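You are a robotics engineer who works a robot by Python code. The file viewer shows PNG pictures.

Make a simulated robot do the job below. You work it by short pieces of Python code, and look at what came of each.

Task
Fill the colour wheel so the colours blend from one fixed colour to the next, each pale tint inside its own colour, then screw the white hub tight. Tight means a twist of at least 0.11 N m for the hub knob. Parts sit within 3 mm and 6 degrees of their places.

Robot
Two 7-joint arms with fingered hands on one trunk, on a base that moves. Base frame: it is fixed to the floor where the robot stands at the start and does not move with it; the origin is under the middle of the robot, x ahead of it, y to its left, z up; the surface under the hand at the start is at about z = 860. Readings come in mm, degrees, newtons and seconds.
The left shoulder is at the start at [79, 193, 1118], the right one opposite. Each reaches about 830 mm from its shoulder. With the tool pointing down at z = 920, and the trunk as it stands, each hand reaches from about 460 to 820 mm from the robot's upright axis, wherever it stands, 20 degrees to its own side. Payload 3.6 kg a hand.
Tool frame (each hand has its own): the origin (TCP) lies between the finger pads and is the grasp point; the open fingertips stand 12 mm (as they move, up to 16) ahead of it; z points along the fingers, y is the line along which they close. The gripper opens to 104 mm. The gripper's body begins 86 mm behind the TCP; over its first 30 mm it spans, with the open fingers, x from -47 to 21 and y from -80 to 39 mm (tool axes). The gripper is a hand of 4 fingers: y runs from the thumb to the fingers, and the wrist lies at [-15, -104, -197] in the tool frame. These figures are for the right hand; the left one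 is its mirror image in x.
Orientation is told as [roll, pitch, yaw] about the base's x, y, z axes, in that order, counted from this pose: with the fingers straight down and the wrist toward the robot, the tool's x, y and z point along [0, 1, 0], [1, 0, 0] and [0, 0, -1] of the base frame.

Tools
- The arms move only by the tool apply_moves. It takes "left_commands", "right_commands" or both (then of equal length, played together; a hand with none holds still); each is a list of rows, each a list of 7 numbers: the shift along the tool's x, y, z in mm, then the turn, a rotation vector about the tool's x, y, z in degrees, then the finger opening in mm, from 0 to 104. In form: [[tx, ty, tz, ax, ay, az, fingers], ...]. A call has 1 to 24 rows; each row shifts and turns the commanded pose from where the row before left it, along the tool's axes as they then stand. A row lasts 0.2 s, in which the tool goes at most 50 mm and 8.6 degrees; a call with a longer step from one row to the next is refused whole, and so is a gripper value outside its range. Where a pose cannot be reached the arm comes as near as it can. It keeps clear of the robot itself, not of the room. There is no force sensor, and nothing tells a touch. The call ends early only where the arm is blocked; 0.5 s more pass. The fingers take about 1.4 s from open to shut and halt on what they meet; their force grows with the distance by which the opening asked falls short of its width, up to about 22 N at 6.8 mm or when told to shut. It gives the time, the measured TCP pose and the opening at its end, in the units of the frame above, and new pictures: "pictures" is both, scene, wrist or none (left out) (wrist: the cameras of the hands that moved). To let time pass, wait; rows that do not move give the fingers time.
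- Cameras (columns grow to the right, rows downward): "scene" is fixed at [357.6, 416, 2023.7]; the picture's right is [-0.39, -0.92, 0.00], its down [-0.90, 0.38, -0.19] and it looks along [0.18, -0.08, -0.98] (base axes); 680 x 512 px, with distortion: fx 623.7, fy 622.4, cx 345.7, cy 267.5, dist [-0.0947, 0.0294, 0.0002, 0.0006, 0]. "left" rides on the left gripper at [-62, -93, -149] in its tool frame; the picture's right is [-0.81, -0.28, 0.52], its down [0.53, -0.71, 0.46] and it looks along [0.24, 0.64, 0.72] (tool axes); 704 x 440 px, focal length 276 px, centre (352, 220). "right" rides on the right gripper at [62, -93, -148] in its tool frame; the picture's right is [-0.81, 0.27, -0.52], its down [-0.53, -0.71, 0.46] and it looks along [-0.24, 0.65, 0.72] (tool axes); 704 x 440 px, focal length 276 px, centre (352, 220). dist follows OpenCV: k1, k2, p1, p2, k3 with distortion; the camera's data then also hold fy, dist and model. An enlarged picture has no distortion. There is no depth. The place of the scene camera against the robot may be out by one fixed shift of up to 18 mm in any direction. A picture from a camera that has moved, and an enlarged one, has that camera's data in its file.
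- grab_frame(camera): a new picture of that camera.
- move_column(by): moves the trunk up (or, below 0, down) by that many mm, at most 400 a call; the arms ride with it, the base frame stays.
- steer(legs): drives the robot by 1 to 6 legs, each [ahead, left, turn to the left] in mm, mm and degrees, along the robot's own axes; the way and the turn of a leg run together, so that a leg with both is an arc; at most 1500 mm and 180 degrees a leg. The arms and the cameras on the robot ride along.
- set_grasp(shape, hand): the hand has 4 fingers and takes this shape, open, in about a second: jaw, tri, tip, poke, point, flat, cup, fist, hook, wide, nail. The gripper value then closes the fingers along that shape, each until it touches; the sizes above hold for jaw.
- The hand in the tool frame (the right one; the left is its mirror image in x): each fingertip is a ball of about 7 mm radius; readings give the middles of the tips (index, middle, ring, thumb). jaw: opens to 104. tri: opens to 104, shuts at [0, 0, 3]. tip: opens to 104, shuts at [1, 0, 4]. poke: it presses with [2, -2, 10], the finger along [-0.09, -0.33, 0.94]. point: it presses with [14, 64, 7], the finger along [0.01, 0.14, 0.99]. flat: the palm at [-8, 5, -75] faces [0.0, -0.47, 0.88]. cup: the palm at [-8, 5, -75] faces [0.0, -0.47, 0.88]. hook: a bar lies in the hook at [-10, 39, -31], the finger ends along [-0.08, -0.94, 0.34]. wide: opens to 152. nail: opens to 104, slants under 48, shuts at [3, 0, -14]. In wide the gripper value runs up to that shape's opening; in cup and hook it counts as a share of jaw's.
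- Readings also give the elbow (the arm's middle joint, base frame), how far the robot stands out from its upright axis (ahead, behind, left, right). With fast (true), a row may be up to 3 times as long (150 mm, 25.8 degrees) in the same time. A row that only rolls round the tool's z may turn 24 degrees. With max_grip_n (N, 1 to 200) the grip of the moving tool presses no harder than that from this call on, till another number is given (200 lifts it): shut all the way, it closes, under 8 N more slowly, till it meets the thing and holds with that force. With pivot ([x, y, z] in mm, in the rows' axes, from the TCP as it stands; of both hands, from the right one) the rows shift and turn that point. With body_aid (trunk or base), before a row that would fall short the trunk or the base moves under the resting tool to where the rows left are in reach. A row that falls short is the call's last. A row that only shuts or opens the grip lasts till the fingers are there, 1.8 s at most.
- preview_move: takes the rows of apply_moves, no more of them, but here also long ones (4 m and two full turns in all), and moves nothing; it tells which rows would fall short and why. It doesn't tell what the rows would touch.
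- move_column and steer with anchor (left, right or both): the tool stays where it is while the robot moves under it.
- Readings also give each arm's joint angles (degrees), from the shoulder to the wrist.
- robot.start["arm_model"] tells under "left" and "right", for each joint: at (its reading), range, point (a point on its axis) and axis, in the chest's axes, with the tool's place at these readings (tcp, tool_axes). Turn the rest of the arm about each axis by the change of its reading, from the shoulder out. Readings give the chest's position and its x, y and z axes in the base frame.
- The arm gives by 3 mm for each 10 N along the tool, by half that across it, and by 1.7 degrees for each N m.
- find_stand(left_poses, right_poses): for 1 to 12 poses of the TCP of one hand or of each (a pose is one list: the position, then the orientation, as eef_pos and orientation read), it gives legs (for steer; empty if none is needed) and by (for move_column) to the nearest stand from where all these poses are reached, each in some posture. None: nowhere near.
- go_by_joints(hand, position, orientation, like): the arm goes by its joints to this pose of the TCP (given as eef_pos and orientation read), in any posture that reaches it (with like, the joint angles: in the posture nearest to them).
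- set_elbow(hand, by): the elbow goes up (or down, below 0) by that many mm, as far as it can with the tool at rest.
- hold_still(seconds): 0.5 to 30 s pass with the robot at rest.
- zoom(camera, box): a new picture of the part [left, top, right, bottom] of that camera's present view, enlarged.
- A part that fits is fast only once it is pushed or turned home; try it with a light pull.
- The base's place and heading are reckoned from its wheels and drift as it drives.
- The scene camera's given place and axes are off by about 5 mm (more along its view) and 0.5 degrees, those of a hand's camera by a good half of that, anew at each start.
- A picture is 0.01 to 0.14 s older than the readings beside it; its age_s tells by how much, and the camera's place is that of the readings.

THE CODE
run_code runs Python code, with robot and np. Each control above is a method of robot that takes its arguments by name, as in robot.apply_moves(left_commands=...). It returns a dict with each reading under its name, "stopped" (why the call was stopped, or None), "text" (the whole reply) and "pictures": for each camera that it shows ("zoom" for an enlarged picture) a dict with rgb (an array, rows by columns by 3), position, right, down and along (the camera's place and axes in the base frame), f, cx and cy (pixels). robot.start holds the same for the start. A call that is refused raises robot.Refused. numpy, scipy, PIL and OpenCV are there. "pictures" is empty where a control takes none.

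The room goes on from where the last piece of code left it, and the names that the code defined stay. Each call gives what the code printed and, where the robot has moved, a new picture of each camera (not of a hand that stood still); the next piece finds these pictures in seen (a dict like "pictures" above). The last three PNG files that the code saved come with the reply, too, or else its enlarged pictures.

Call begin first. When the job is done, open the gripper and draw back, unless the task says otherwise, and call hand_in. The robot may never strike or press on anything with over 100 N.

Request:
begin()

```text
The code runs in /workdir/runs/start0.
clock: 0.0
left_eef_pos: [296.7, 383.3, 1177.2]
left_orientation: [0.1, 0.0, 0.0]
left_width: 103.6
left_shape: jaw
left_fingertips: [[-5.7, 58.2, 3.4], [10.9, 59.3, 4.6], [27.7, 60.2, 0.0], [0.4, -58.7, 1.6]]
left_joint angles: [-2.1, 86.9, 99.5, 120.7, 104.7, -115.1, 30.7]
left_elbow: [81.5, 505.8, 1129.7]
right_eef_pos: [516.9, -12.3, 1099.0]
right_orientation: [0.0, 0.1, 0.0]
right_width: 103.7
right_shape: jaw
right_fingertips: [[6.3, 57.3, 2.5], [-11.3, 58.8, 4.8], [-28.1, 58.6, -0.2], [-0.5, -58.5, 2.4]]
right_joint angles: [127.1, 20.9, -62.3, 104.6, -116.2, 110.3, -108.3]
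right_elbow: [378.0, -281.4, 1161.9]
trunk travel left (down, up): [-350.0, 186.0]
robot x, y, heading: [2.4, 0.8, 0.2]
stands out: [593.0, 273.0, 569.0, 347.0]
chest position: [62.3, -0.7, 1127.6]
chest axes: [[0.8515, 0.0, -0.5243], [0.0, 1.0, 0.0], [0.5243, 0.0, 0.8515]]
at 0 s; pictures: scene, right, left
```

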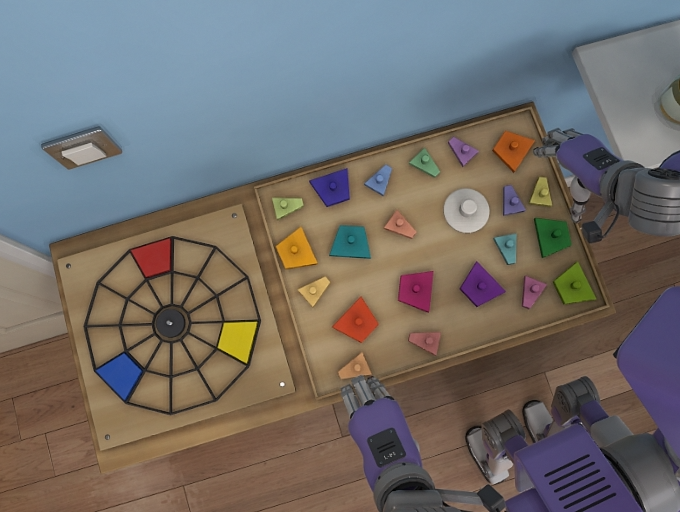

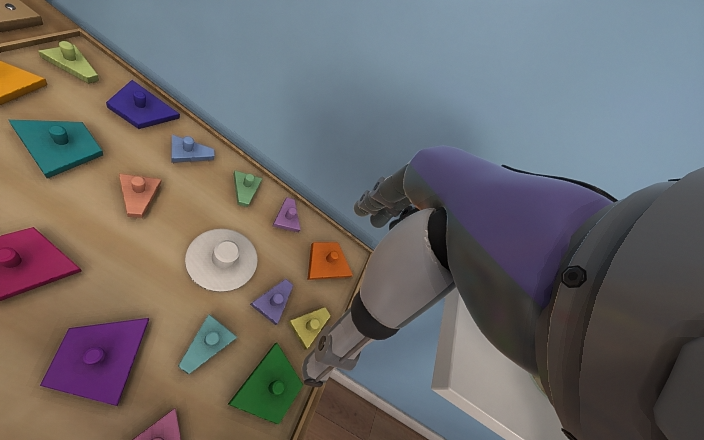

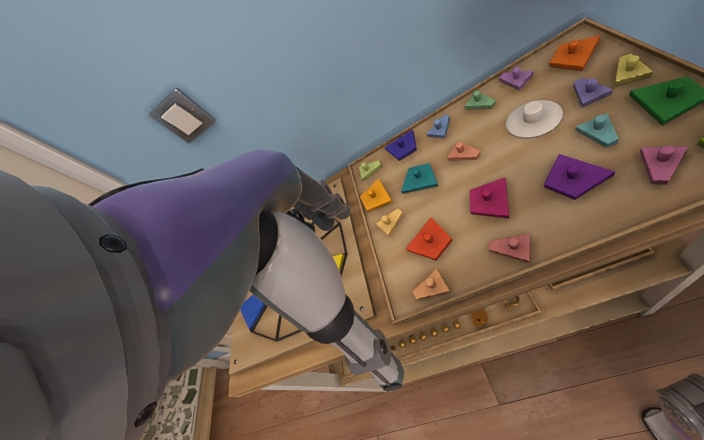

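```python
import json
from PIL import Image
print(robot.start.keys())
for k,v in robot.start.items():
    if k not in ('pictures','text'): print(k, v)
for c,p in robot.start['pictures'].items():
    print(c, {k:v for k,v in p.items() if k!='rgb'})
z1=robot.zoom(camera='scene', box=[60,200,300,440])
z2=robot.zoom(camera='scene', box=[250,130,460,400])
z3=robot.zoom(camera='scene', box=[420,100,630,370])
for z in (z1,z2,z3):
    p=z['pictures']['zoom']; print(p['rgb'].shape, {k:v for k,v in p.items() if k!='rgb'})
print(z1['text'])
```

```text
dict_keys(['stopped', 'text', 'clock', 'left_eef_pos', 'left_orientation', 'left_width', 'left_shape', 'left_fingertips', 'left_joint angles', 'left_elbow', 'right_eef_pos', 'right_orientation', 'right_width', 'right_shape', 'right_fingertips', 'right_joint angles', 'right_elbow', 'trunk travel left (down, up)', 'robot x, y, heading', 'stands out', 'chest position', 'chest axes', 'pictures', 'arm_model'])
stopped None
clock 0.0
left_eef_pos [296.7, 383.3, 1177.2]
left_orientation [0.1, 0.0, 0.0]
left_width 103.6
left_shape jaw
left_fingertips [[-5.7, 58.2, 3.4], [10.9, 59.3, 4.6], [27.7, 60.2, 0.0], [0.4, -58.7, 1.6]]
left_joint angles [-2.1, 86.9, 99.5, 120.7, 104.7, -115.1, 30.7]
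left_elbow [81.5, 505.8, 1129.7]
right_eef_pos [516.9, -12.3, 1099.0]
right_orientation [0.0, 0.1, 0.0]
right_width 103.7
right_shape jaw
right_fingertips [[6.3, 57.3, 2.5], [-11.3, 58.8, 4.8], [-28.1, 58.6, -0.2], [-0.5, -58.5, 2.4]]
right_joint angles [127.1, 20.9, -62.3, 104.6, -116.2, 110.3, -108.3]
right_elbow [378.0, -281.4, 1161.9]
trunk travel left (down, up) [-350.0, 186.0]
robot x, y, heading [2.4, 0.8, 0.2]
stands out [593.0, 273.0, 569.0, 347.0]
chest position [62.3, -0.7, 1127.6]
chest axes [[0.8515, 0.0, -0.5243], [0.0, 1.0, 0.0], [0.5243, 0.0, 0.8515]]
arm_model {'left': {'at': [-2.1, 86.89, 99.54, 120.69, 104.71, -115.06, 30.72], 'range': [[-66.0, 170.0], [-23.0, 147.0], [-147.0, 147.0], [2.0, 144.0], [-164.0, 164.0], [-115.0, 115.0], [-172.0, 172.0]], 'point': [[20.0, 124.6, 0.0], [20.0, 192.6, 0.0], [19.8, 286.1, -5.1], [15.6, 505.7, 11.9], [3.4, 488.8, 106.3], [-18.2, 398.0, 278.5], [33.0, 398.1, 258.5]], 'axis': [[0.0, -1.0, 0.0], [0.9993, 0.0, -0.0366], [0.002, -0.9985, 0.0543], [0.9916, 0.009, 0.1294], [0.1105, 0.4636, -0.8791], [-0.1861, -0.8593, -0.4765], [-0.9312, -0.0005, 0.3645]], 'slides': [False, False, False, False, False, False, False], 'tcp': [174.2, 383.2, 165.3], 'tool_axes': [[-0.0001, 1.0, 0.001], [0.8515, -0.0004, 0.5243], [0.5243, 0.0009, -0.8515]]}, 'right': {'at': [127.15, 20.89, -62.31, 104.63, -116.21, 110.3, -108.3], 'range': [[-66.0, 170.0], [-23.0, 147.0], [-147.0, 147.0], [2.0, 144.0], [-164.0, 164.0], [-115.0, 115.0], [-172.0, 172.0]], 'point': [[20.0, -124.6, 0.0], [20.0, -192.6, 0.0], [89.7, -226.0, 52.8], [251.5, -279.7, 192.4], [252.4, -201.6, 249.3], [210.1, -27.2, 327.8], [261.3, -27.2, 307.7]], 'axis': [[0.0, -1.0, 0.0], [0.6039, 0.0, -0.7971], [0.7447, -0.3566, 0.5642], [-0.6668, -0.4342, 0.6057], [-0.2161, 0.8905, 0.4004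], [-0.3454, 0.3139, -0.8844], [0.9315, 0.0, -0.3638]], 'slides': [False, False, False, False, False, False, False], 'tcp': [402.5, -12.2, 214.7], 'tool_axes': [[-0.0001, 1.0, -0.0001], [0.8511, 0.0001, 0.525], [0.525, -0.0001, -0.8511]]}}
scene {'position': array([ 357.6,  416. , 2023.7]), 'right': array([-0.3876, -0.9218,  0.    ]), 'down': array([-0.9042,  0.3802, -0.1943]), 'along': array([ 0.1791, -0.0753, -0.9809]), 'f': 623.7, 'cx': 345.7, 'cy': 267.5, 'fy': 622.4, 'dist': array([-0.0947,  0.0294,  0.0002,  0.0006,  0.    ]), 'model': 'radial', 'age_s': 0.128}
right {'position': array([ 424.9,   47. , 1248. ]), 'right': array([ 0.2745, -0.8106,  0.5172]), 'down': array([-0.7138, -0.5322, -0.4553]), 'along': array([ 0.6443, -0.2442, -0.7247]), 'f': 275.7, 'cx': 352.0, 'cy': 220.0, 'age_s': 0.139}
left {'position': array([ 205. ,  320.6, 1327.1]), 'right': array([-0.2754, -0.8096, -0.5183]), 'down': array([-0.7131,  0.5337, -0.4547]), 'along': array([ 0.6447,  0.2444, -0.7243]), 'f': 275.7, 'cx': 352.0, 'cy': 220.0, 'age_s': 0.13}
(513, 680, 3) {'position': array([ 357.6,  416. , 2023.7]), 'right': array([-0.3876, -0.9218,  0.    ]), 'down': array([-0.9042,  0.3802, -0.1943]), 'along': array([ 0.1791, -0.0753, -0.9809]), 'f': 1297.8, 'cx': 692.9, 'cy': 143.8, 'age_s': 0.128}
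(513, 680, 3) {'position': array([ 357.6,  416. , 2023.7]), 'right': array([-0.3876, -0.9218,  0.    ]), 'down': array([-0.9042,  0.3802, -0.1943]), 'along': array([ 0.1791, -0.0753, -0.9809]), 'f': 1174.4, 'cx': 322.3, 'cy': 261.4, 'age_s': 0.128}
(513, 680, 3) {'position': array([ 357.6,  416. , 2023.7]), 'right': array([-0.3876, -0.9218,  0.    ]), 'down': array([-0.9042,  0.3802, -0.1943]), 'along': array([ 0.1791, -0.0753, -0.9809]), 'f': 1155.4, 'cx': 1.0, 'cy': 318.8, 'age_s': 0.128}
2.08 times; it has an f, cx and cy of its own
at 0 s; pictures: 002_zoom.png, 003_zoom.png, 004_zoom.png
```

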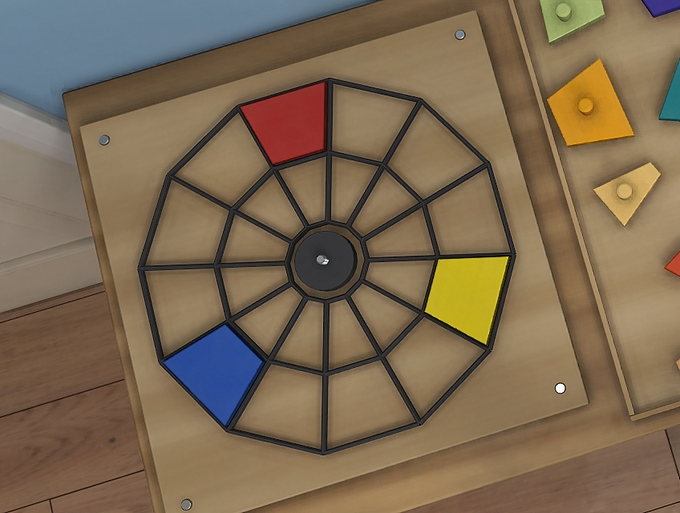

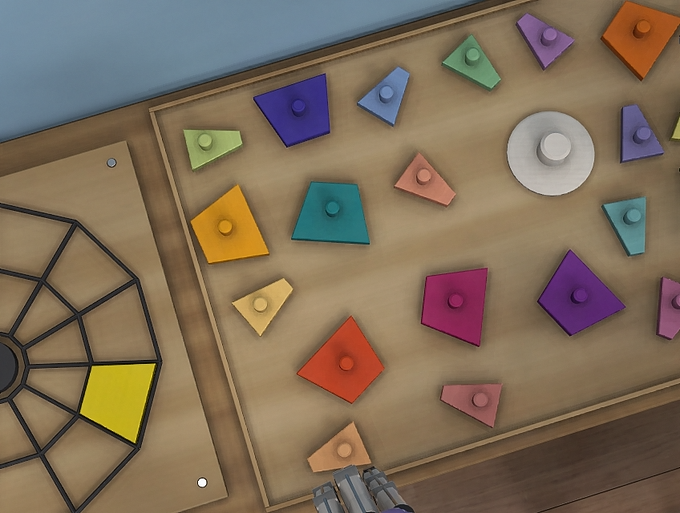

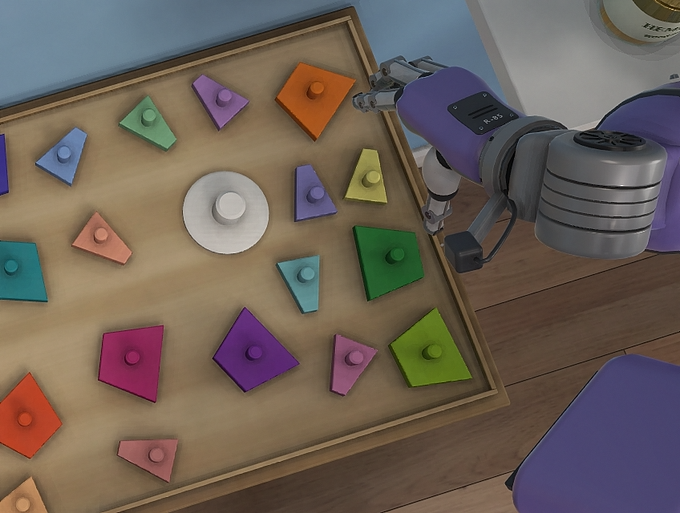

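```python
import time, cv2, os
print(os.getcwd(), os.listdir('.'))
from scipy.spatial.transform import Rotation as Rot
def cam_R(p): return np.array([p['right'],p['down'],p['along']],float)
def proj(p,X):
    X=np.asarray(X,float); d=(X-p['position'])@cam_R(p).T
    x=d[...,0]/d[...,2]; y=d[...,1]/d[...,2]
    if 'dist' in p:
        k1,k2,p1,p2,k3=p['dist']; r2=x*x+y*y; s=1+k1*r2+k2*r2*r2+k3*r2**3
        x,y=x*s+2*p1*x*y+p2*(r2+2*x*x), y*s+p1*(r2+2*y*y)+2*p2*x*y
    return np.stack([p['f']*x+p['cx'], p.get('fy',p['f'])*y+p['cy']],-1)
def ray(p,uv):
    uv=np.asarray(uv,float)
    x=(uv[...,0]-p['cx'])/p['f']; y=(uv[...,1]-p['cy'])/p.get('fy',p['f'])
    if 'dist' in p:
        k1,k2,p1,p2,k3=p['dist']; x0,y0=x.copy(),y.copy()
        for _ in range(10):
            r2=x*x+y*y; s=1+k1*r2+k2*r2*r2+k3*r2**3
            x,y=(x0-(2*p1*x*y+p2*(r2+2*x*x)))/s,(y0-(p1*(r2+2*y*y)+2*p2*x*y))/s
    return np.stack([x,y,np.ones_like(x)],-1)@cam_R(p)
def back(p,uv,z):
    d=ray(p,uv); t=(z-p['position'][2])/d[...,2]
    return p['position']+d*t[...,None]
def save(name,img): Image.fromarray(np.ascontiguousarray(img)).save(name)
def zoom(cam,box): return robot.zoom(camera=cam,box=[float(b) for b in box])['pictures']['zoom']
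S0=robot.start['pictures']['scene']
for uv in [(170,323),(256,186),(531,103),(607,307),(317,398),(467,210),(50,245),(102,472),(615,317)]:
    print(uv, back(S0,uv,860).round(1))
a=zoom('scene',[115,280,228,365])
b=zoom('scene',[430,170,543,255])
c=zoom('right',[170,190,290,330])
print(a['f'],b['f'],c['f'])
```

```text
/workdir/runs/start0 ['now.json', '.link', '.new', '.mark', '.shown', 'printed.txt', 'pics']
(170, 323) [600.  673.4 860. ]
(256, 186) [788.7 425.5 860. ]
(531, 103) [ 739.5 -154.1  860. ]
(607, 307) [ 305.9 -103.1  860. ]
(317, 398) [365.1 470.  860. ]
(467, 210) [584.   64.8 860. ]
(50, 245) [836.1 843.  860. ]
(102, 472) [390.9 885.2 860. ]
(615, 317) [ 282.6 -108.7  860. ]
3649.7 3685.9 866.4
at 0 s; pictures: 005_zoom.png, 006_zoom.png, 007_zoom.png
```

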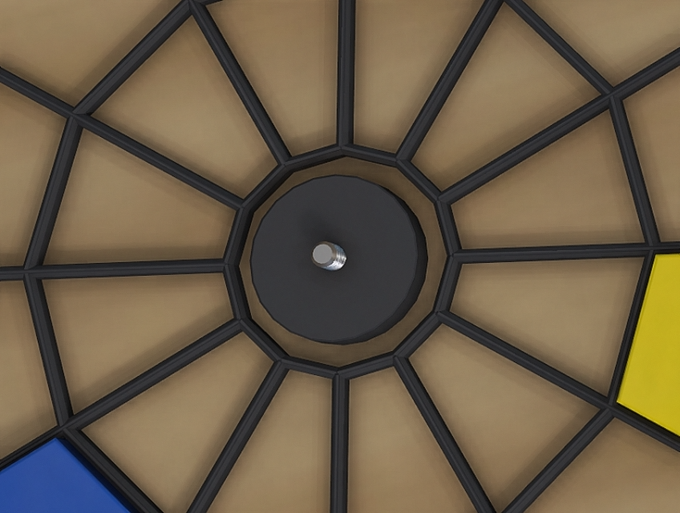

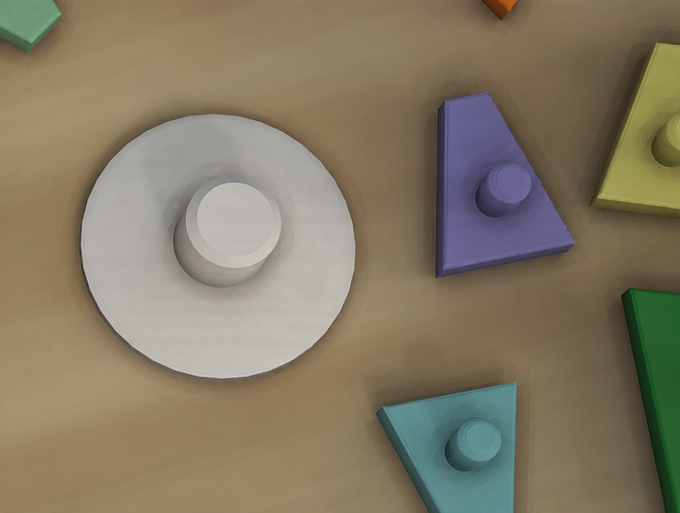

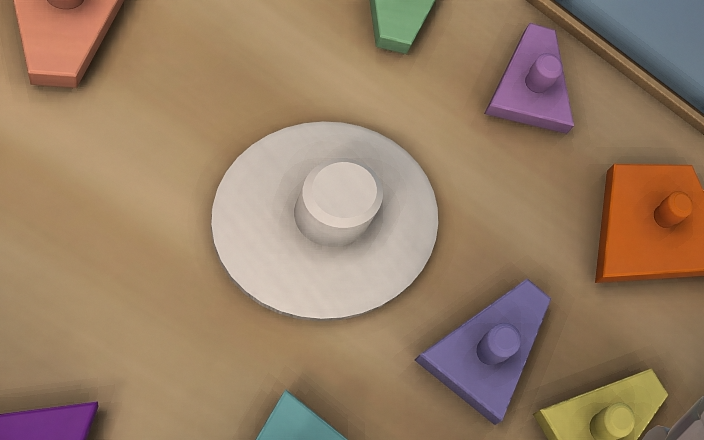

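```python
def scene_tiles(x0,x1,y0,y1,z=865,w=150):
    # zoom tiles covering a base-frame rectangle
    h=w*512/680
    xs,ys=np.meshgrid(np.linspace(x0,x1,40),np.linspace(y0,y1,40))
    uv=proj(S0,np.stack([xs,ys,np.full_like(xs,z)],-1)).reshape(-1,2)
    u0,v0=uv.min(0); u1,v1=uv.max(0)
    nu=max(1,int(np.ceil((u1-u0)/(w*0.85)))); nv=max(1,int(np.ceil((v1-v0)/(h*0.85))))
    out=[]
    for i in range(nu):
        for j in range(nv):
            cu=u0+(i+.5)*(u1-u0)/nu; cv=v0+(j+.5)*(v1-v0)/nv
            if not np.any((abs(uv[:,0]-cu)<w/2)&(abs(uv[:,1]-cv)<h/2)): continue
            cu=np.clip(cu,w/2,680-w/2); cv=np.clip(cv,h/2,512-h/2)
            out.append(zoom('scene',[cu-w/2,cv-h/2,cu+w/2,cv+h/2]))
    return out
def ortho(pics,x0,x1,y0,y1,z,res=0.5):
    # image: up = +x, left = +y ; pixel (c,r) -> x=x1-r*res, y=y1-c*res
    xs=x1-np.arange(int((x1-x0)/res))*res; ys=y1-np.arange(int((y1-y0)/res))*res
    Y,X=np.meshgrid(ys,xs); P=np.stack([X,Y,np.full_like(X,z)],-1)
    out=np.zeros(X.shape+(3,),np.uint8); best=np.zeros(X.shape)
    for p in pics:
        uv=proj(p,P).astype(np.float32); H,W=p['rgb'].shape[:2]
        m=np.minimum(np.minimum(uv[...,0],W-1-uv[...,0]),np.minimum(uv[...,1],H-1-uv[...,1]))
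        m[((P-p['position'])@np.array(p['along']))<=0]=-1
        im=cv2.remap(p['rgb'],uv[...,0],uv[...,1],cv2.INTER_LINEAR)
        s=m>best; out[s]=im[s]; best[s]=m[s]
    return out
t=time.time()
T0=scene_tiles(290,830,-160,900)
print(len(T0),time.time()-t)
O=ortho(T0,290,830,-160,900,868,0.7)
save('o.png',O); print(O.shape)
```

```text
22 17.779882192611694
(771, 1514, 3)
at 0 s; pictures: o.png
```

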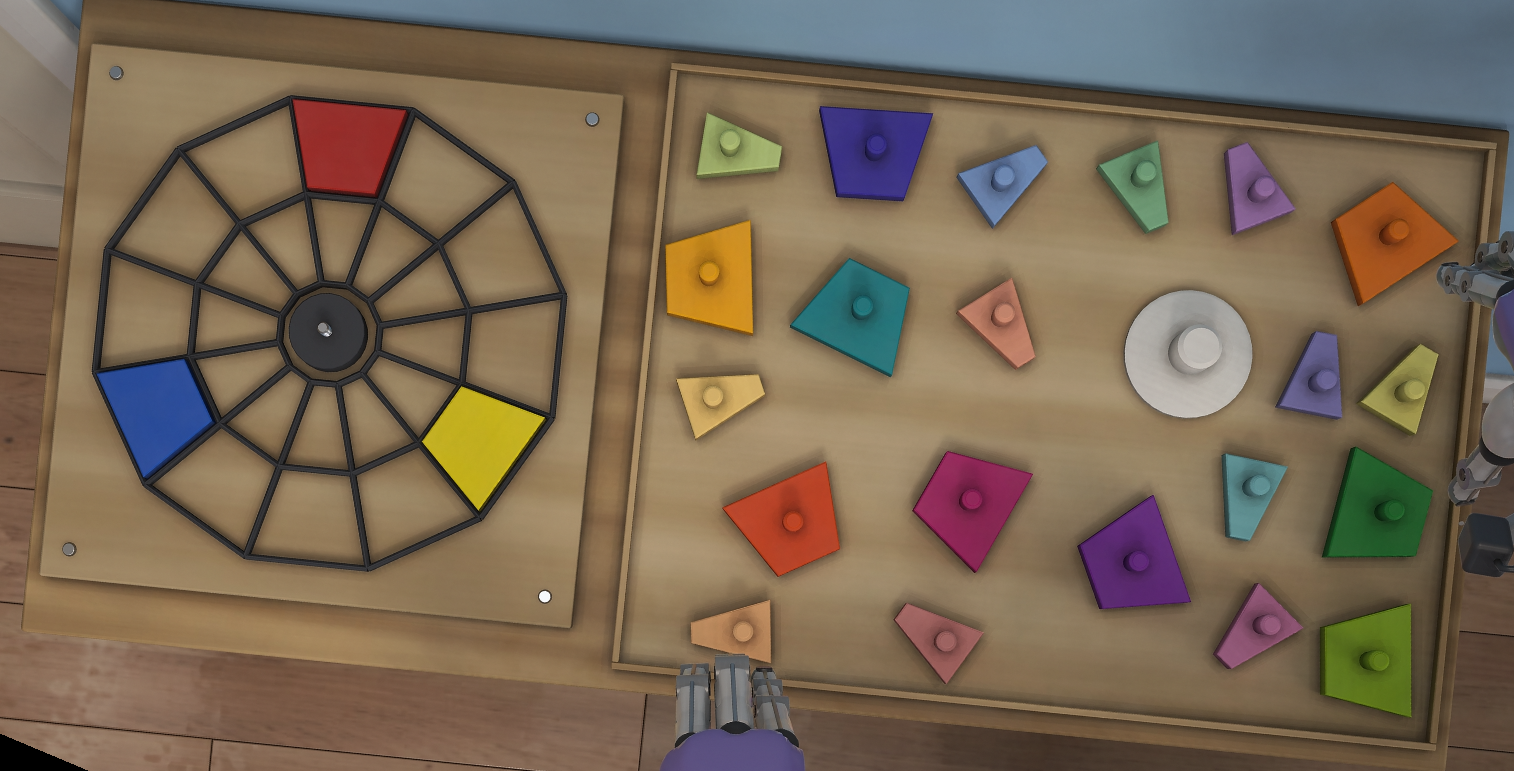

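```python
import pickle
pickle.dump(T0,open('T0.pkl','wb'))
a=zoom('scene',[400,300,680,512])
b=zoom('left',[300,220,704,440])
c=zoom('right',[240,130,480,400])
for uv in [(475,432),(535,403),(500,480)]:
    print(uv, back(S0,uv,30).round(0), back(S0,uv,100).round(0))
```

```text
(475, 432) [81. 94. 30.] [ 90. 105. 100.]
(535, 403) [  86. -119.   30.] [  96. -100.  100.]
(500, 480) [-84.  83.  30.] [-68.  95. 100.]
at 0 s; pictures: 030_zoom.png, 031_zoom.png, 032_zoom.png
```

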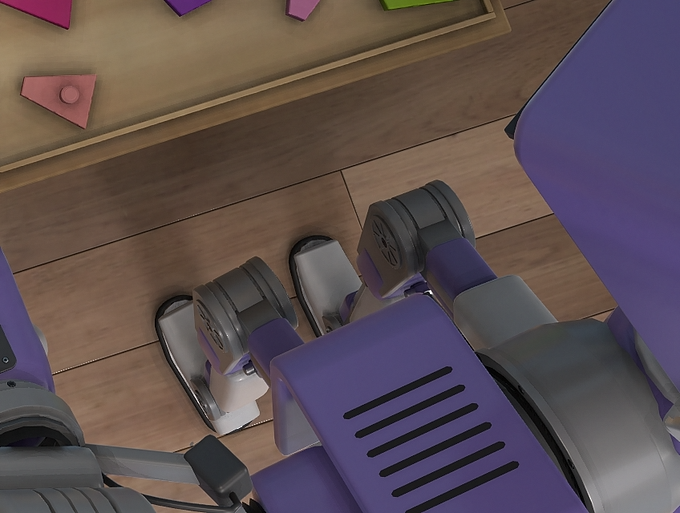

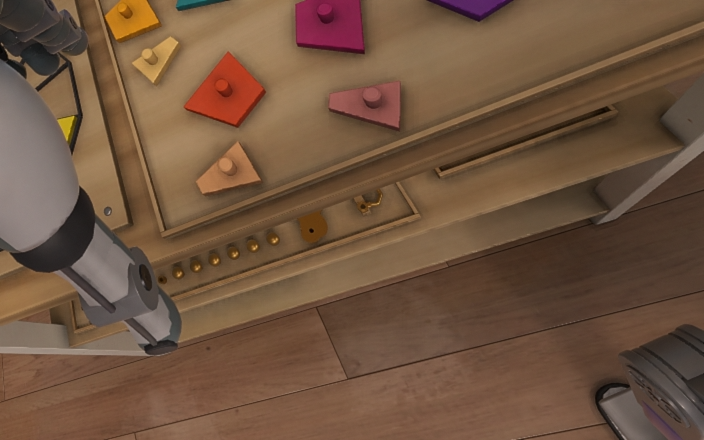

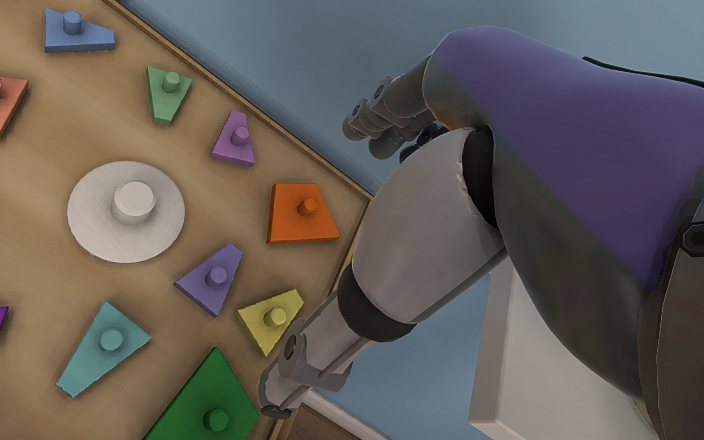

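```python
for uv in [(500,414),(573,380)]:
    print(uv, [back(S0,uv,z).round(0) for z in (350,450,550)])
AM=robot.start['arm_model']
R0=np.array([[0,1,0],[1,0,0],[0,0,-1]],float).T  # columns: tool axes
def rpy2R(o): return Rot.from_euler('xyz',o,degrees=True).as_matrix()@R0
def R2rpy(R): return Rot.from_matrix(R@R0.T).as_euler('xyz',degrees=True)
def rod(a,t):
    a=np.asarray(a,float); K=np.array([[0,-a[2],a[1]],[a[2],0,-a[0]],[-a[1],a[0],0]])
    return np.eye(3)+np.sin(t)*K+(1-np.cos(t))*K@K
def fk(hand,q,full=False):
    m=AM[hand]; R=np.eye(3); t=np.zeros(3); pts=[]; axs=[]
    for i in range(7):
        a=np.array(m['axis'][i]); a=a/np.linalg.norm(a); p=np.array(m['point'][i])
        pts.append(R@p+t); axs.append(R@a)
        Ri=rod(a,np.radians(q[i]-m['at'][i])); t=R@(p-Ri@p)+t; R=R@Ri
    P=R@np.array(m['tcp'])+t; Rt=R@np.array(m['tool_axes']).T
    return (P,Rt,np.array(pts),np.array(axs)) if full else (P,Rt)
def ik(hand,P,R,q0,it=80,margin=3):
    rg=np.array(AM[hand]['range']); q=np.array(q0,float)
    for k in range(it):
        p,r,pts,axs=fk(hand,q,True)
        e=np.r_[P-p,200*Rot.from_matrix(R@r.T).as_rotvec()]
        if np.linalg.norm(e)<0.5: return q,0
        J=np.r_[np.cross(axs,p-pts).T,200*axs.T]
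        free=np.ones(7,bool)
        for _ in range(3):
            Jf=J*free; dq=np.degrees(Jf.T@np.linalg.solve(Jf@Jf.T+100*np.eye(6),e))
            bad=((q<=rg[:,0]+margin+1e-6)&(dq<0))|((q>=rg[:,1]-margin-1e-6)&(dq>0))
            if not bad.any(): break
            free&=~bad
        s=max(1,abs(dq).max()/20); q=np.clip(q+dq/s,rg[:,0]+margin,rg[:,1]-margin)
    return q,np.linalg.norm(e)
st=robot.start
Cp=np.array(st['chest position']); Ca=np.array(st['chest axes']).T
for h in ('left','right'):
    P,Rt,pts,axs=fk(h,st[h+'_joint angles'],True); print(Ca@P+Cp, R2rpy(Ca@Rt)); print((pts@Ca.T+Cp).round(0))
r=robot.preview_move(right_commands=[[0,0,150,0,0,0,50],[0,0,0,0,0,-90,50]])
print(r['text']); print(r.keys())
r=robot.preview_move(right_commands=[[0,0,150,0,0,0,50],[0,0,0,0,0,90,50]])
print(r['text'])
r=robot.find_stand(left_poses=[[600,673,900,0,0,0],[740,660,900,0,0,0],[460,690,900,0,0,0],[730,390,900,0,0,0],[390,380,900,0,0,0]])
print(r['text'])
```

```text
(500, 414) [array([141.,  65., 350.]), array([154.,  86., 450.]), array([167., 107., 550.])]
(573, 380) [array([ 143., -154.,  350.]), array([ 156., -120.,  450.]), array([169., -86., 550.])]
[ 297.25422843  382.56002777 1176.80935646] [ 0.09991358  0.06981162 -0.03105637]
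[[  79.  124. 1117.]
 [  79.  192. 1117.]
 [  76.  285. 1113.]
 [  82.  505. 1130.]
 [ 121.  488. 1216.]
 [ 193.  397. 1374.]
 [ 226.  397. 1330.]]
[ 517.68564029  -13.0125981  1099.05030572] [ 0.01420464  0.02219944 -0.02367431]
[[  79. -125. 1117.]
 [  79. -193. 1117.]
 [ 166. -227. 1125.]
 [ 377. -280. 1159.]
 [ 408. -202. 1207.]
 [ 413.  -28. 1296.]
 [ 446.  -28. 1252.]]
right hand would fall short: row 2 (row 2: joint 7 at its end (1 is at the shoulder); short by 2.0 mm and 30.0 degrees; another posture of the arm reaches the last pose; with body_aid the robot looks for a place from which the rows are in reach)
right fingertips at the last pose, as now bent (base frame): [[511.0, 46.0, 947.0], [528.0, 47.0, 946.0], [545.0, 47.0, 950.0], [517.0, -71.0, 948.0]]
dict_keys(['stopped', 'text', 'right hand would fall short', 'right fingertips at the last pose, as now bent (base frame)', 'pictures'])
every row is in reach
right fingertips at the last pose, as now bent (base frame): [[523.0, -70.0, 947.0], [506.0, -71.0, 946.0], [489.0, -71.0, 950.0], [517.0, 47.0, 948.0]]
legs: [[75.0, 375.0, 0.0]]
by: 100.0
at 0 s; pictures: scene
```

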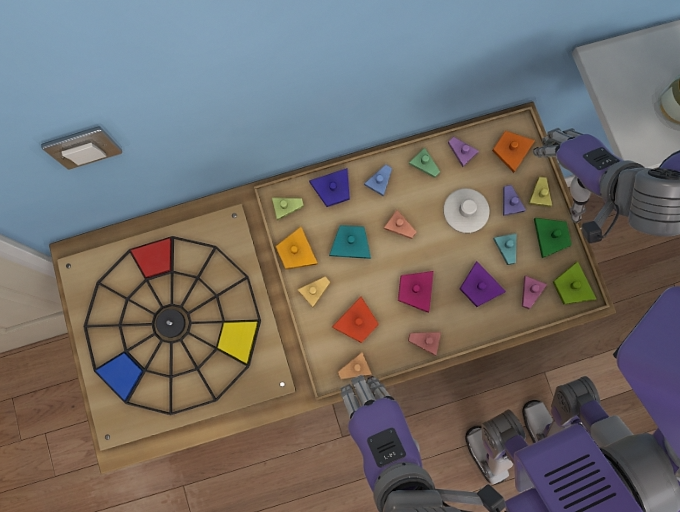

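```python
np.set_printoptions(suppress=True,precision=3,linewidth=160)
for h in ('left','right'):
    P,Rt,pts,axs=fk(h,np.zeros(7),True); print(h,P);print(Rt);print(np.c_[pts,axs])
```

```text
left [ -15.324  177.62  -820.461]
[[ 0.     0.799 -0.602]
 [ 1.    -0.    -0.   ]
 [-0.    -0.602 -0.799]]
[[  20.     124.6      0.       0.      -1.       0.   ]
 [  20.     192.6      0.       1.       0.       0.   ]
 [  19.991  192.576  -93.639   -0.       0.       1.   ]
 [  49.141  192.544 -311.999    0.      -1.       0.   ]
 [  19.993  192.565 -404.174   -0.       0.       1.   ]
 [  19.969  192.56  -600.041    0.      -1.       0.   ]
 [  19.969  192.64  -655.009   -0.       0.       1.   ]]
right [ -15.176 -177.547 -820.37 ]
[[ 0.     0.799 -0.602]
 [ 1.     0.     0.   ]
 [ 0.    -0.602 -0.799]]
[[  20.    -124.6      0.       0.      -1.       0.   ]
 [  20.    -192.6      0.      -1.       0.       0.   ]
 [  19.992 -192.625  -93.603   -0.      -0.      -1.   ]
 [  49.204 -192.613 -312.001   -0.      -1.       0.   ]
 [  20.063 -192.565 -404.136   -0.       0.      -1.   ]
 [  20.056 -192.478 -600.01    -0.      -1.      -0.   ]
 [  20.085 -192.565 -655.014   -0.       0.      -1.   ]]
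at 0 s; pictures: none, as the robot has not moved
```

```python
Z0={h:fk(h,np.zeros(7),True) for h in ('left','right')}
def ik_all(hand,P,R,nphi=72):
    """P,R in chest frame. returns array of joint sets (deg), elbow points (chest), margin"""
    sg=1 if hand=='left' else -1
    S=np.array([20,192.6*sg,0.]); W0=np.array([20,192.6*sg,-600.]); E0=np.array([49.17,192.6*sg,-312.])
    P0,Rt0=Z0[hand][:2]
    Rw=R@Rt0.T; W=P+Rw@(W0-P0); d=W-S; L=np.linalg.norm(d)
    u=E0-S; v=W0-E0; lu,lv=np.linalg.norm(u),np.linalg.norm(v)
    c=(L*L-lu*lu-lv*lv)/(2*lu*lv)
    if abs(c)>1: return np.zeros((0,7)),np.zeros((0,3)),np.zeros(0)
    q4=np.arccos(c)+np.arccos(u@v/lu/lv)
    R4=rod([0,-1,0],q4); w=u+R4@v
    a=w/np.linalg.norm(w); b=d/L; ax=np.cross(a,b)
    Ra=rod(ax/np.linalg.norm(ax),np.arccos(np.clip(a@b,-1,1)))
    phi=np.linspace(0,2*np.pi,nphi,endpoint=False)
    Rs=Rot.from_rotvec(phi[:,None]*b)*Rot.from_matrix(Ra)
    e=Rs.as_euler('YXZ'); e2=np.c_[e[:,0]+np.pi,np.pi-e[:,1],e[:,2]+np.pi]
    Rr=(Rs*Rot.from_matrix(R4)).inv()*Rot.from_matrix(Rw)
    g=Rr.as_euler('ZYZ'); g2=np.c_[g[:,0]+np.pi,-g[:,1],g[:,2]+np.pi]
    Q=np.concatenate([np.c_[-A[:,0],sg*A[:,1],sg*A[:,2],np.full(nphi,q4),sg*B[:,0],-B[:,1],sg*B[:,2]] for A in (e,e2) for B in (g,g2)])
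    Q=(np.degrees(Q)+180)%360-180
    El=np.tile(S+Rs.apply(u),(4,1)); rg=np.array(AM[hand]['range'])
    m=np.minimum(Q-rg[:,0],rg[:,1]-Q); m[:,3]=np.minimum(rg[3,1]-Q[:,3],Q[:,3]-15); mg=m.min(1)
    ok=mg>0
    return Q[ok],El[ok],mg[ok]
for h in ('left','right'):
    P,Rt=fk(h,np.array(st[h+'_joint angles'])*0.95); Q,E,m=ik_all(h,P,Rt,360)
    i=abs(Q-np.array(st[h+'_joint angles'])*0.95).max(1).argmin(); print(Q[i],np.array(st[h+'_joint angles'])*0.95)
def yawrange(hand,Pw,Cp,Ca,minel=980,mm=5):
    out=[]
    for yaw in range(-180,180,15):
        R=rpy2R([0,0,yaw]); Q,E,m=ik_all(hand,Ca.T@(np.array(Pw)-Cp),Ca.T@R,48)
        Ew=E@Ca.T+Cp
        ok=(m>mm)&(Ew[:,2]>minel)
        out.append('#' if ok.any() else '.')
    return ''.join(out[:12])+'|'+''.join(out[12:])
import warnings; warnings.filterwarnings('ignore')
for dz in (0,100):
  print('dz',dz)
  for x in (700,600,500,400,300):
    print(x,'  '.join(yawrange('left',[x,y,890],Cp+[0,0,dz],Ca) for y in (450,300,150,0,-150,-300)))
```

```text
[  -4.135   82.535   96.453  114.653   99.613 -109.056   29.105] [  -1.995   82.555   94.525  114.665   99.465 -109.345   29.165]
[ 120.763   19.874  -59.224   99.4   -110.362  104.763 -102.849] [ 120.745   19.855  -59.185   99.37  -110.39   104.785 -102.885]
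dz 0
700 ............|#####.......  .........###|######......  ........####|######......  ........####|####........  ............|............  ............|............
600 ........####|#########...  .....#######|##########..  ....########|#########...  ....########|#######.....  ......######|##..........  ............|............
500 ##..########|############  ############|############  ############|############  ############|############  ...#########|####........  ........#...|............
400 ############|############  ############|.....#######  #########...|....########  ############|############  ############|###.........  .....#####..|............
300 ############|##.....#####  #########...|.........###  ######......|.......#####  ######......|...#########  ############|#.........##  ....#####...|............
dz 100
700 ............|#####.......  ..........##|######......  ........####|#####.......  .........###|###.........  ............|............  ............|............
600 .........###|#########...  ......######|##########..  .....#######|#########...  .....#######|######......  ......######|##..........  ............|............
500 #....#######|############  ############|############  ############|############  ############|############  ...#########|###.........  ............|............
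400 ############|############  ############|############  ###########.|..##########  ############|############  ############|###.........  .....#####..|............
300 ############|############  ##########..|.......#####  #######.....|......######  #######.....|.###########  ############|#.........##  ....#####...|............
at 0 s; pictures: none, as the robot has not moved
```

```python
r=robot.steer(legs=[[0,0,-5.7],[0,440,0]])
print(r['text'])
```

```text
clock: 4.8
left_eef_pos: [380.2, 791.6, 1175.7]
left_orientation: [0.0, -0.1, -5.9]
left_width: 103.6
left_shape: jaw
left_fingertips: [[-5.7, 58.2, 3.4], [10.9, 59.3, 4.6], [27.7, 60.2, 0.0], [0.4, -58.7, 1.6]]
left_joint angles: [-2.1, 86.9, 99.5, 120.7, 104.7, -115.1, 30.7]
left_elbow: [180.2, 937.5, 1129.9]
right_eef_pos: [558.9, 374.5, 1099.9]
right_orientation: [-0.1, -0.1, -5.9]
right_width: 103.7
right_shape: jaw
right_fingertips: [[6.3, 57.3, 2.5], [-11.3, 58.8, 4.8], [-28.1, 58.6, -0.2], [-0.5, -58.5, 2.4]]
right_joint angles: [127.2, 20.9, -62.3, 104.6, -116.2, 110.3, -108.3]
right_elbow: [394.1, 122.7, 1162.0]
trunk travel left (down, up): [-350.0, 186.0]
robot x, y, heading: [44.9, 437.8, -6.1]
stands out: [593.0, 273.0, 570.0, 346.0]
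chest position: [107.3, 434.8, 1129.0]
chest axes: [[0.847, -0.0879, -0.5243], [0.1027, 0.9947, -0.0009], [0.5216, -0.0531, 0.8515]]
at 5 s; pictures: scene, right, left
```

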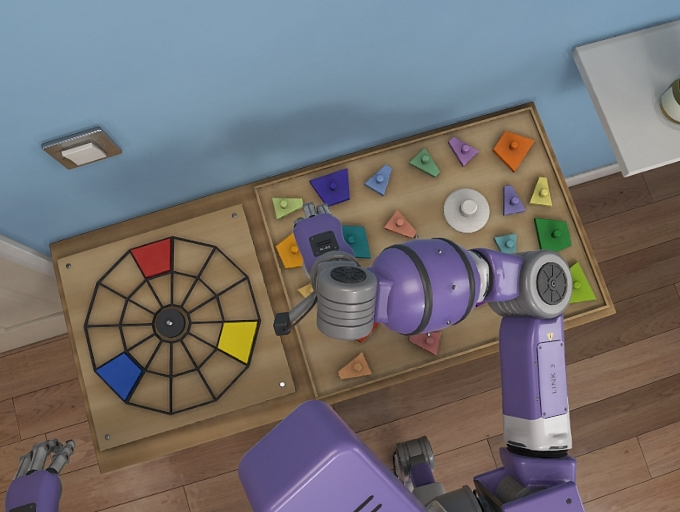

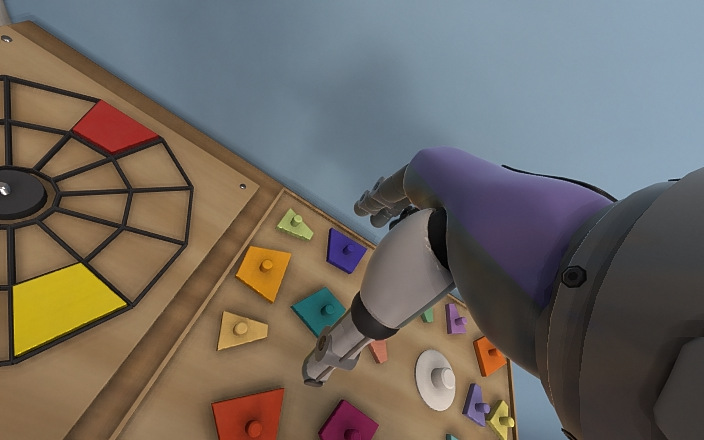

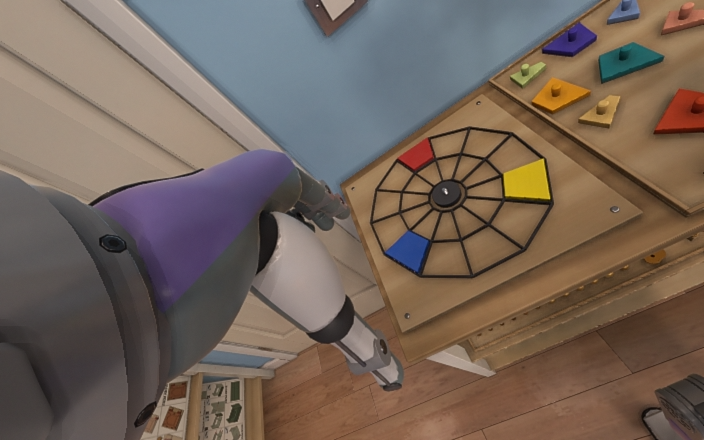

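```python
LAST=r
for sh in ('tip','tri'):
    r=robot.set_grasp(shape=sh,hand='left'); print(sh,r['left_width'],r['left_fingertips'],r['left_eef_pos'],r['left_orientation'])
    for w in (40,24,14,0):
        r=robot.apply_moves(left_commands=[[0,0,0,0,0,0,w]]); print(sh,w,r['left_width'],r['left_fingertips'],r['left_eef_pos'],r['left_orientation'],r['right_eef_pos'],r['clock'])
    save(sh+'.png',robot.grab_frame(camera='left')['pictures']['left']['rgb'])
```

```text
tip 101.7 [[0.7, 56.4, 2.7], [9.5, -4.2, -43.0], [24.9, -7.7, -50.3], [0.4, -58.7, 1.6]] [379.3, 790.2, 1176.9] [0.1, -0.1, -5.9]
tip 40 38.5 [[-0.9, 25.5, 4.1], [9.0, -3.8, -46.9], [24.8, -7.6, -54.3], [-0.8, -28.5, 2.6]] [379.3, 790.2, 1176.9] [0.1, -0.1, -5.9] [559.3, 376.0, 1099.9] 7.4
tip 24 22.6 [[-0.5, 18.5, 3.7], [9.0, -3.8, -46.9], [24.8, -7.6, -54.3], [0.5, -20.2, 2.8]] [379.3, 790.2, 1176.9] [0.1, -0.1, -5.9] [559.3, 376.0, 1099.9] 8.4
tip 14 14.4 [[-1.2, 11.3, 3.3], [7.8, -3.7, -47.4], [25.1, -6.8, -55.3], [-0.3, -14.5, 2.8]] [379.4, 790.2, 1176.9] [0.1, -0.1, -5.9] [559.3, 376.0, 1099.9] 9.3
tip 0 0.0 [[-2.1, 4.7, 4.2], [9.1, -3.7, -48.3], [24.8, -6.1, -57.5], [-0.2, -3.4, 3.0]] [379.3, 790.2, 1176.9] [0.1, -0.1, -5.9] [559.3, 376.0, 1099.9] 10.4
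tri 95.4 [[-6.8, 55.8, 4.2], [7.6, 51.7, 4.9], [25.1, -7.5, -55.4], [1.0, -55.2, 2.8]] [379.4, 790.2, 1176.9] [0.1, -0.1, -5.9]
tri 40 36.5 [[-8.6, 27.4, 4.5], [9.0, 26.9, 4.5], [25.1, -7.5, -55.4], [0.3, -27.3, 3.1]] [379.4, 790.2, 1176.9] [0.1, -0.1, -5.9] [559.3, 376.0, 1099.9] 13.1
tri 24 23.4 [[-8.2, 15.4, 2.6], [8.2, 17.0, 4.2], [24.6, -6.7, -56.8], [-1.0, -15.0, 1.3]] [379.3, 790.2, 1176.9] [0.1, -0.1, -5.9] [559.3, 376.0, 1099.9] 14.2
tri 14 11.8 [[-8.5, 14.5, 4.2], [9.0, 14.5, 3.9], [24.9, -7.2, -54.3], [0.7, -13.5, 3.2]] [379.4, 790.2, 1176.9] [0.1, -0.1, -5.9] [559.3, 376.0, 1099.9] 15.4
tri 0 0.2 [[-9.9, 1.9, 4.0], [7.1, 2.9, 3.3], [23.9, -7.2, -57.8], [-1.6, -3.5, 2.1]] [379.3, 790.2, 1176.9] [0.1, -0.1, -5.9] [559.3, 376.0, 1099.9] 16.6
at 17 s; pictures: scene, left, tip.png, tri.png
```

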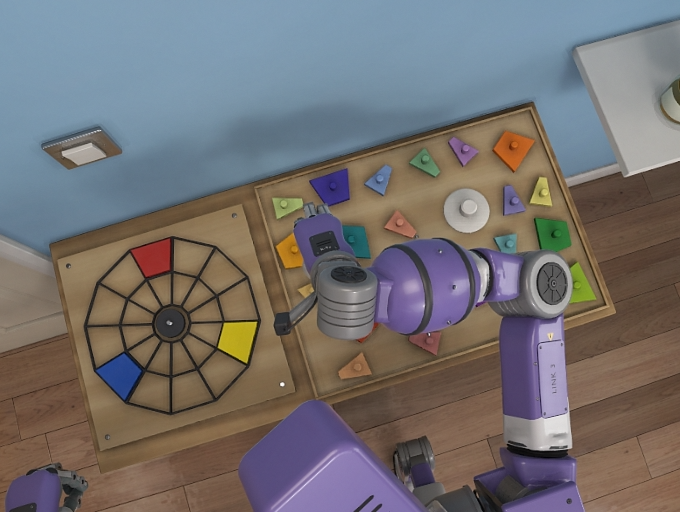

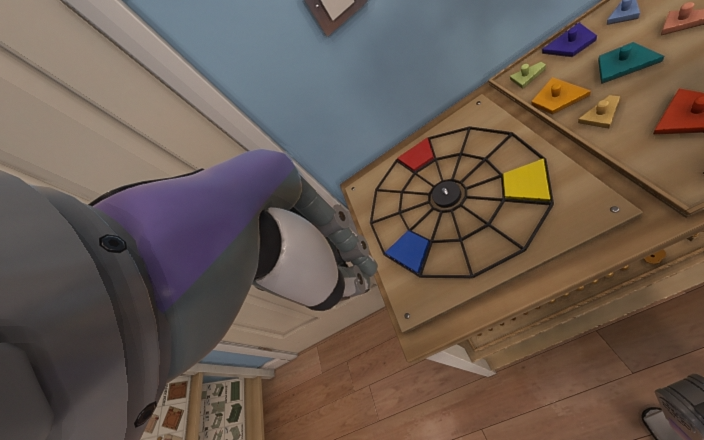

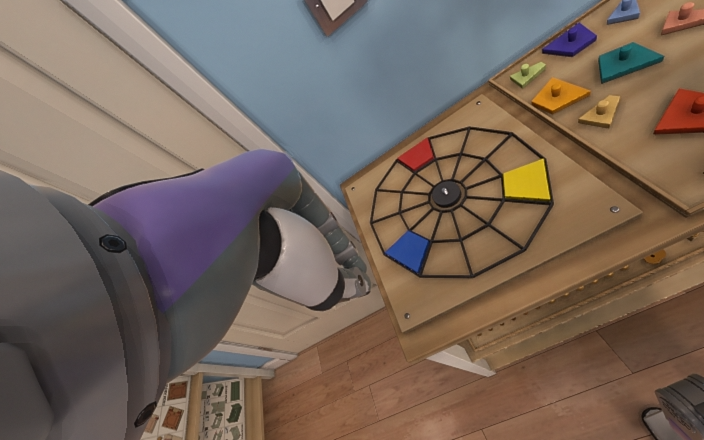

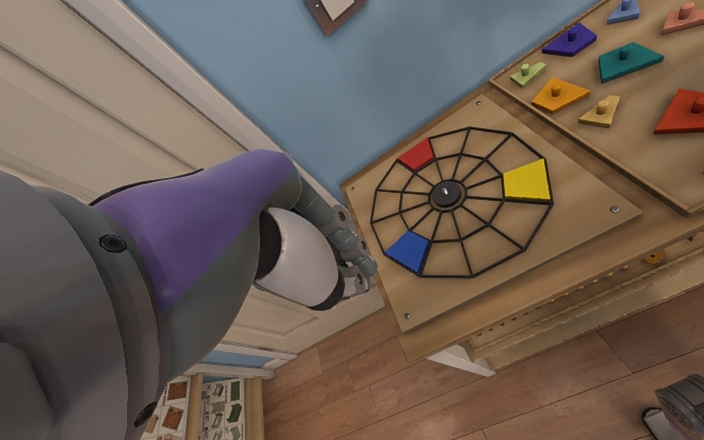

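```python
from scipy.spatial.transform import Slerp
LAST=r
CMD={h:(np.array(r[h+'_eef_pos'],float),rpy2R(r[h+'_orientation'])) for h in ('left','right')}
WID={'left':0,'right':104}
LOG=[]
def meas(h,r=None):
    r=r or LAST
    return np.array(r[h+'_eef_pos'],float),rpy2R(r[h+'_orientation'])
def mkrows(h,wps,step=40,astep=8,start=None):
    """wps: list of (P,rpy,width[,step]); yaw interpolated in the unwrapped sense"""
    P,R=start or CMD[h]; rows=[]; poses=[]
    for wp in wps:
        P1=np.array(wp[0],float); o1=np.array(wp[1],float); w=wp[2]; stp=wp[3] if len(wp)>3 else step
        o0=R2rpy(R); R1=rpy2R(o1)
        ang=np.linalg.norm(o1-o0)
        n=int(max(1,np.ceil(np.linalg.norm(P1-P)/stp),np.ceil(ang/astep))); P0=P.copy()
        for k in range(1,n+1):
            Pn=P0+(P1-P0)*k/n; Rn=rpy2R(o0+(o1-o0)*k/n)
            rows.append([float(v) for v in np.r_[R.T@(Pn-P),np.degrees(Rot.from_matrix(R.T@Rn).as_rotvec()),w]])
            P,R=Pn,Rn; poses.append((P,R))
    return rows,poses
class Short(Exception): pass
def note(r):
    global LAST
    LAST=r
def prev(h,wps,**k):
    P,R=CMD[h]; rows,poses=mkrows(h,wps,**k)
    if len(rows)>24: rows,poses=mkrows(h,wps,step=2000,astep=30)
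    t=robot.preview_move(**{h+'_commands':rows[:24]})['text']
    return 'every row is in reach' in t, t
def go(h,wps,step=40,astep=8,check=True,verbose=False,**kw):
    if check:
        ok,t=prev(h,wps,step=step,astep=astep)
        if not ok: raise Short('preview: '+t)
    rows,poses=mkrows(h,wps,step,astep)
    for i in range(0,len(rows),24):
        r=robot.apply_moves(**{h+'_commands':rows[i:i+24]},**kw); note(r)
        CMD[h]=poses[min(i+23,len(rows)-1)]; WID[h]=rows[min(i+23,len(rows)-1)][6]
        Pm,Rm=meas(h); e=Pm-CMD[h][0]; ea=np.degrees(Rot.from_matrix(Rm@CMD[h][1].T).as_rotvec())
        LOG.append((h,CMD[h][0].copy(),R2rpy(CMD[h][1]),e,ea,r[h+'_joint angles']))
        if verbose: print(h,'at',CMD[h][0].round(1),R2rpy(CMD[h][1]).round(1),'err',e.round(1),ea.round(1),'w',r[h+'_width'],'q',r[h+'_joint angles'])
        if r['stopped'] or np.linalg.norm(e)>6 or np.linalg.norm(ea)>3:
            print(r['text']); CMD[h]=(Pm,Rm); raise Short(str(r['stopped']))
    return r
def shot(cam):
    p=robot.grab_frame(camera=cam)['pictures'][cam]
    if cam!='scene': p['tcp']=meas(cam); p['cmd']=CMD[cam]; p['hand']=cam
    return p
r=go('left',[([520,760,1030],[0,0,-6],30)],verbose=True); print(r['text'])
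p=shot('left'); print({k:v for k,v in p.items() if k!='rgb'})
z=zoom('left',[380,130,620,280])
```

```text
left at [ 520.  760. 1030.] [ 0.  0. -6.] err [0.8 0.7 1. ] [0.  0.2 0.1] w 29.4 q [-18.3, 87.8, 73.6, 123.1, 82.6, -79.1, 31.5]
clock: 20.3
left_eef_pos: [520.8, 760.7, 1031.0]
left_orientation: [0.0, 0.2, -5.9]
left_width: 29.4
left_shape: tri
left_fingertips: [[-7.4, 21.8, 4.1], [8.6, 22.8, 3.0], [25.5, -6.8, -55.2], [-0.2, -22.3, 2.6]]
left_joint angles: [-18.3, 87.8, 73.6, 123.1, 82.6, -79.1, 31.5]
left_elbow: [193.3, 933.0, 1118.2]
right_eef_pos: [559.4, 376.1, 1100.0]
right_orientation: [0.0, -0.2, -5.9]
right_width: 103.7
right_shape: jaw
right_fingertips: [[6.3, 57.3, 2.5], [-11.3, 58.8, 4.8], [-28.1, 58.6, -0.2], [-0.5, -58.5, 2.4]]
right_joint angles: [127.2, 20.9, -62.3, 104.6, -116.2, 110.3, -108.3]
right_elbow: [391.4, 122.9, 1160.1]
left joints allow a turn about the tool's z of: [190.0, -160.0]
trunk travel left (down, up): [-350.0, 186.0]
robot x, y, heading: [44.9, 437.5, -6.1]
stands out: [593.0, 273.0, 570.0, 347.0]
chest position: [107.0, 433.6, 1127.8]
chest axes: [[0.847, -0.0875, -0.5244], [0.1027, 0.9947, 0.0], [0.5216, -0.0539, 0.8515]]
{'position': array([ 422.7,  706.9, 1179.5]), 'right': array([-0.359, -0.778, -0.516]), 'down': array([-0.657,  0.603, -0.451]), 'along': array([ 0.662,  0.177, -0.728]), 'f': 275.7, 'cx': 352.0, 'cy': 220.0, 'age_s': 0.134, 'tcp': (array([ 520.8,  760.7, 1031. ]), array([[ 0.103,  0.995, -0.003],
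       [ 0.995, -0.103,  0.   ],
       [ 0.   , -0.003, -1.   ]])), 'cmd': (array([ 520.,  760., 1030.]), array([[ 0.105,  0.995,  0.   ],
       [ 0.995, -0.105,  0.   ],
       [ 0.   ,  0.   , -1.   ]])), 'hand': 'left'}
at 20 s; pictures: scene, left, 055_zoom.png
```

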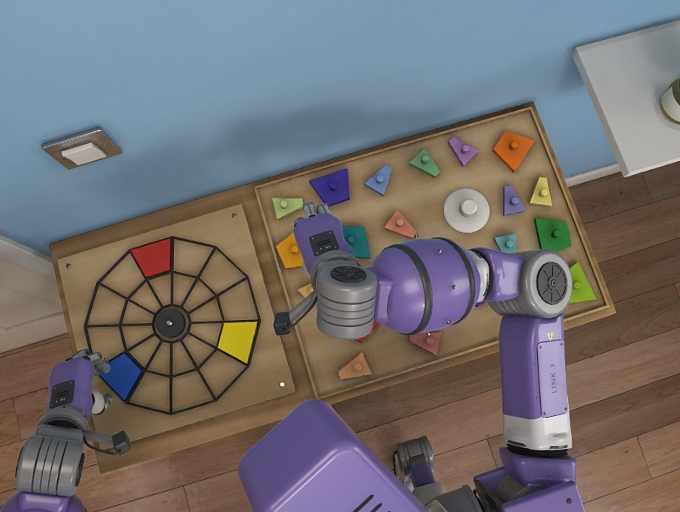

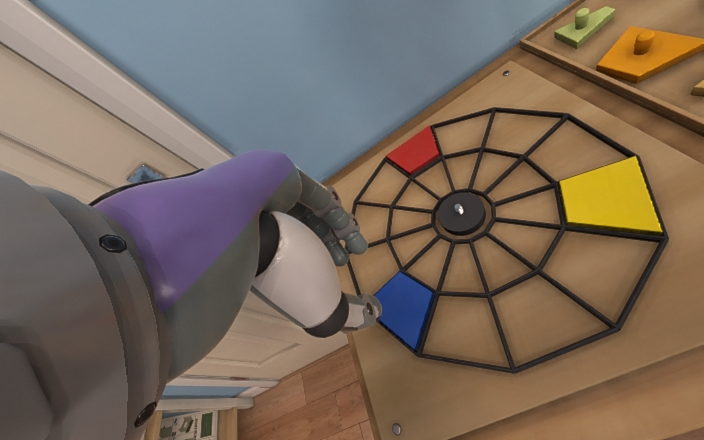

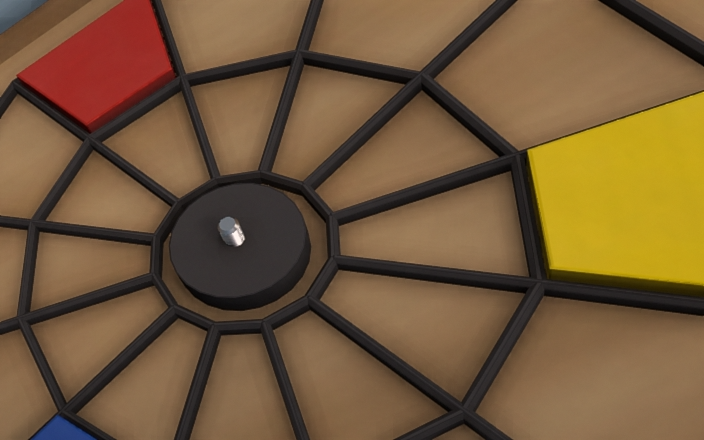

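```python
CAL=[p]
z=zoom('left',[530,160,650,235])
z=zoom('left',[400,175,520,250])
z=zoom('scene',[190,295,303,380])
```

```text
at 20 s; pictures: 057_zoom.png, 058_zoom.png, 059_zoom.png
```

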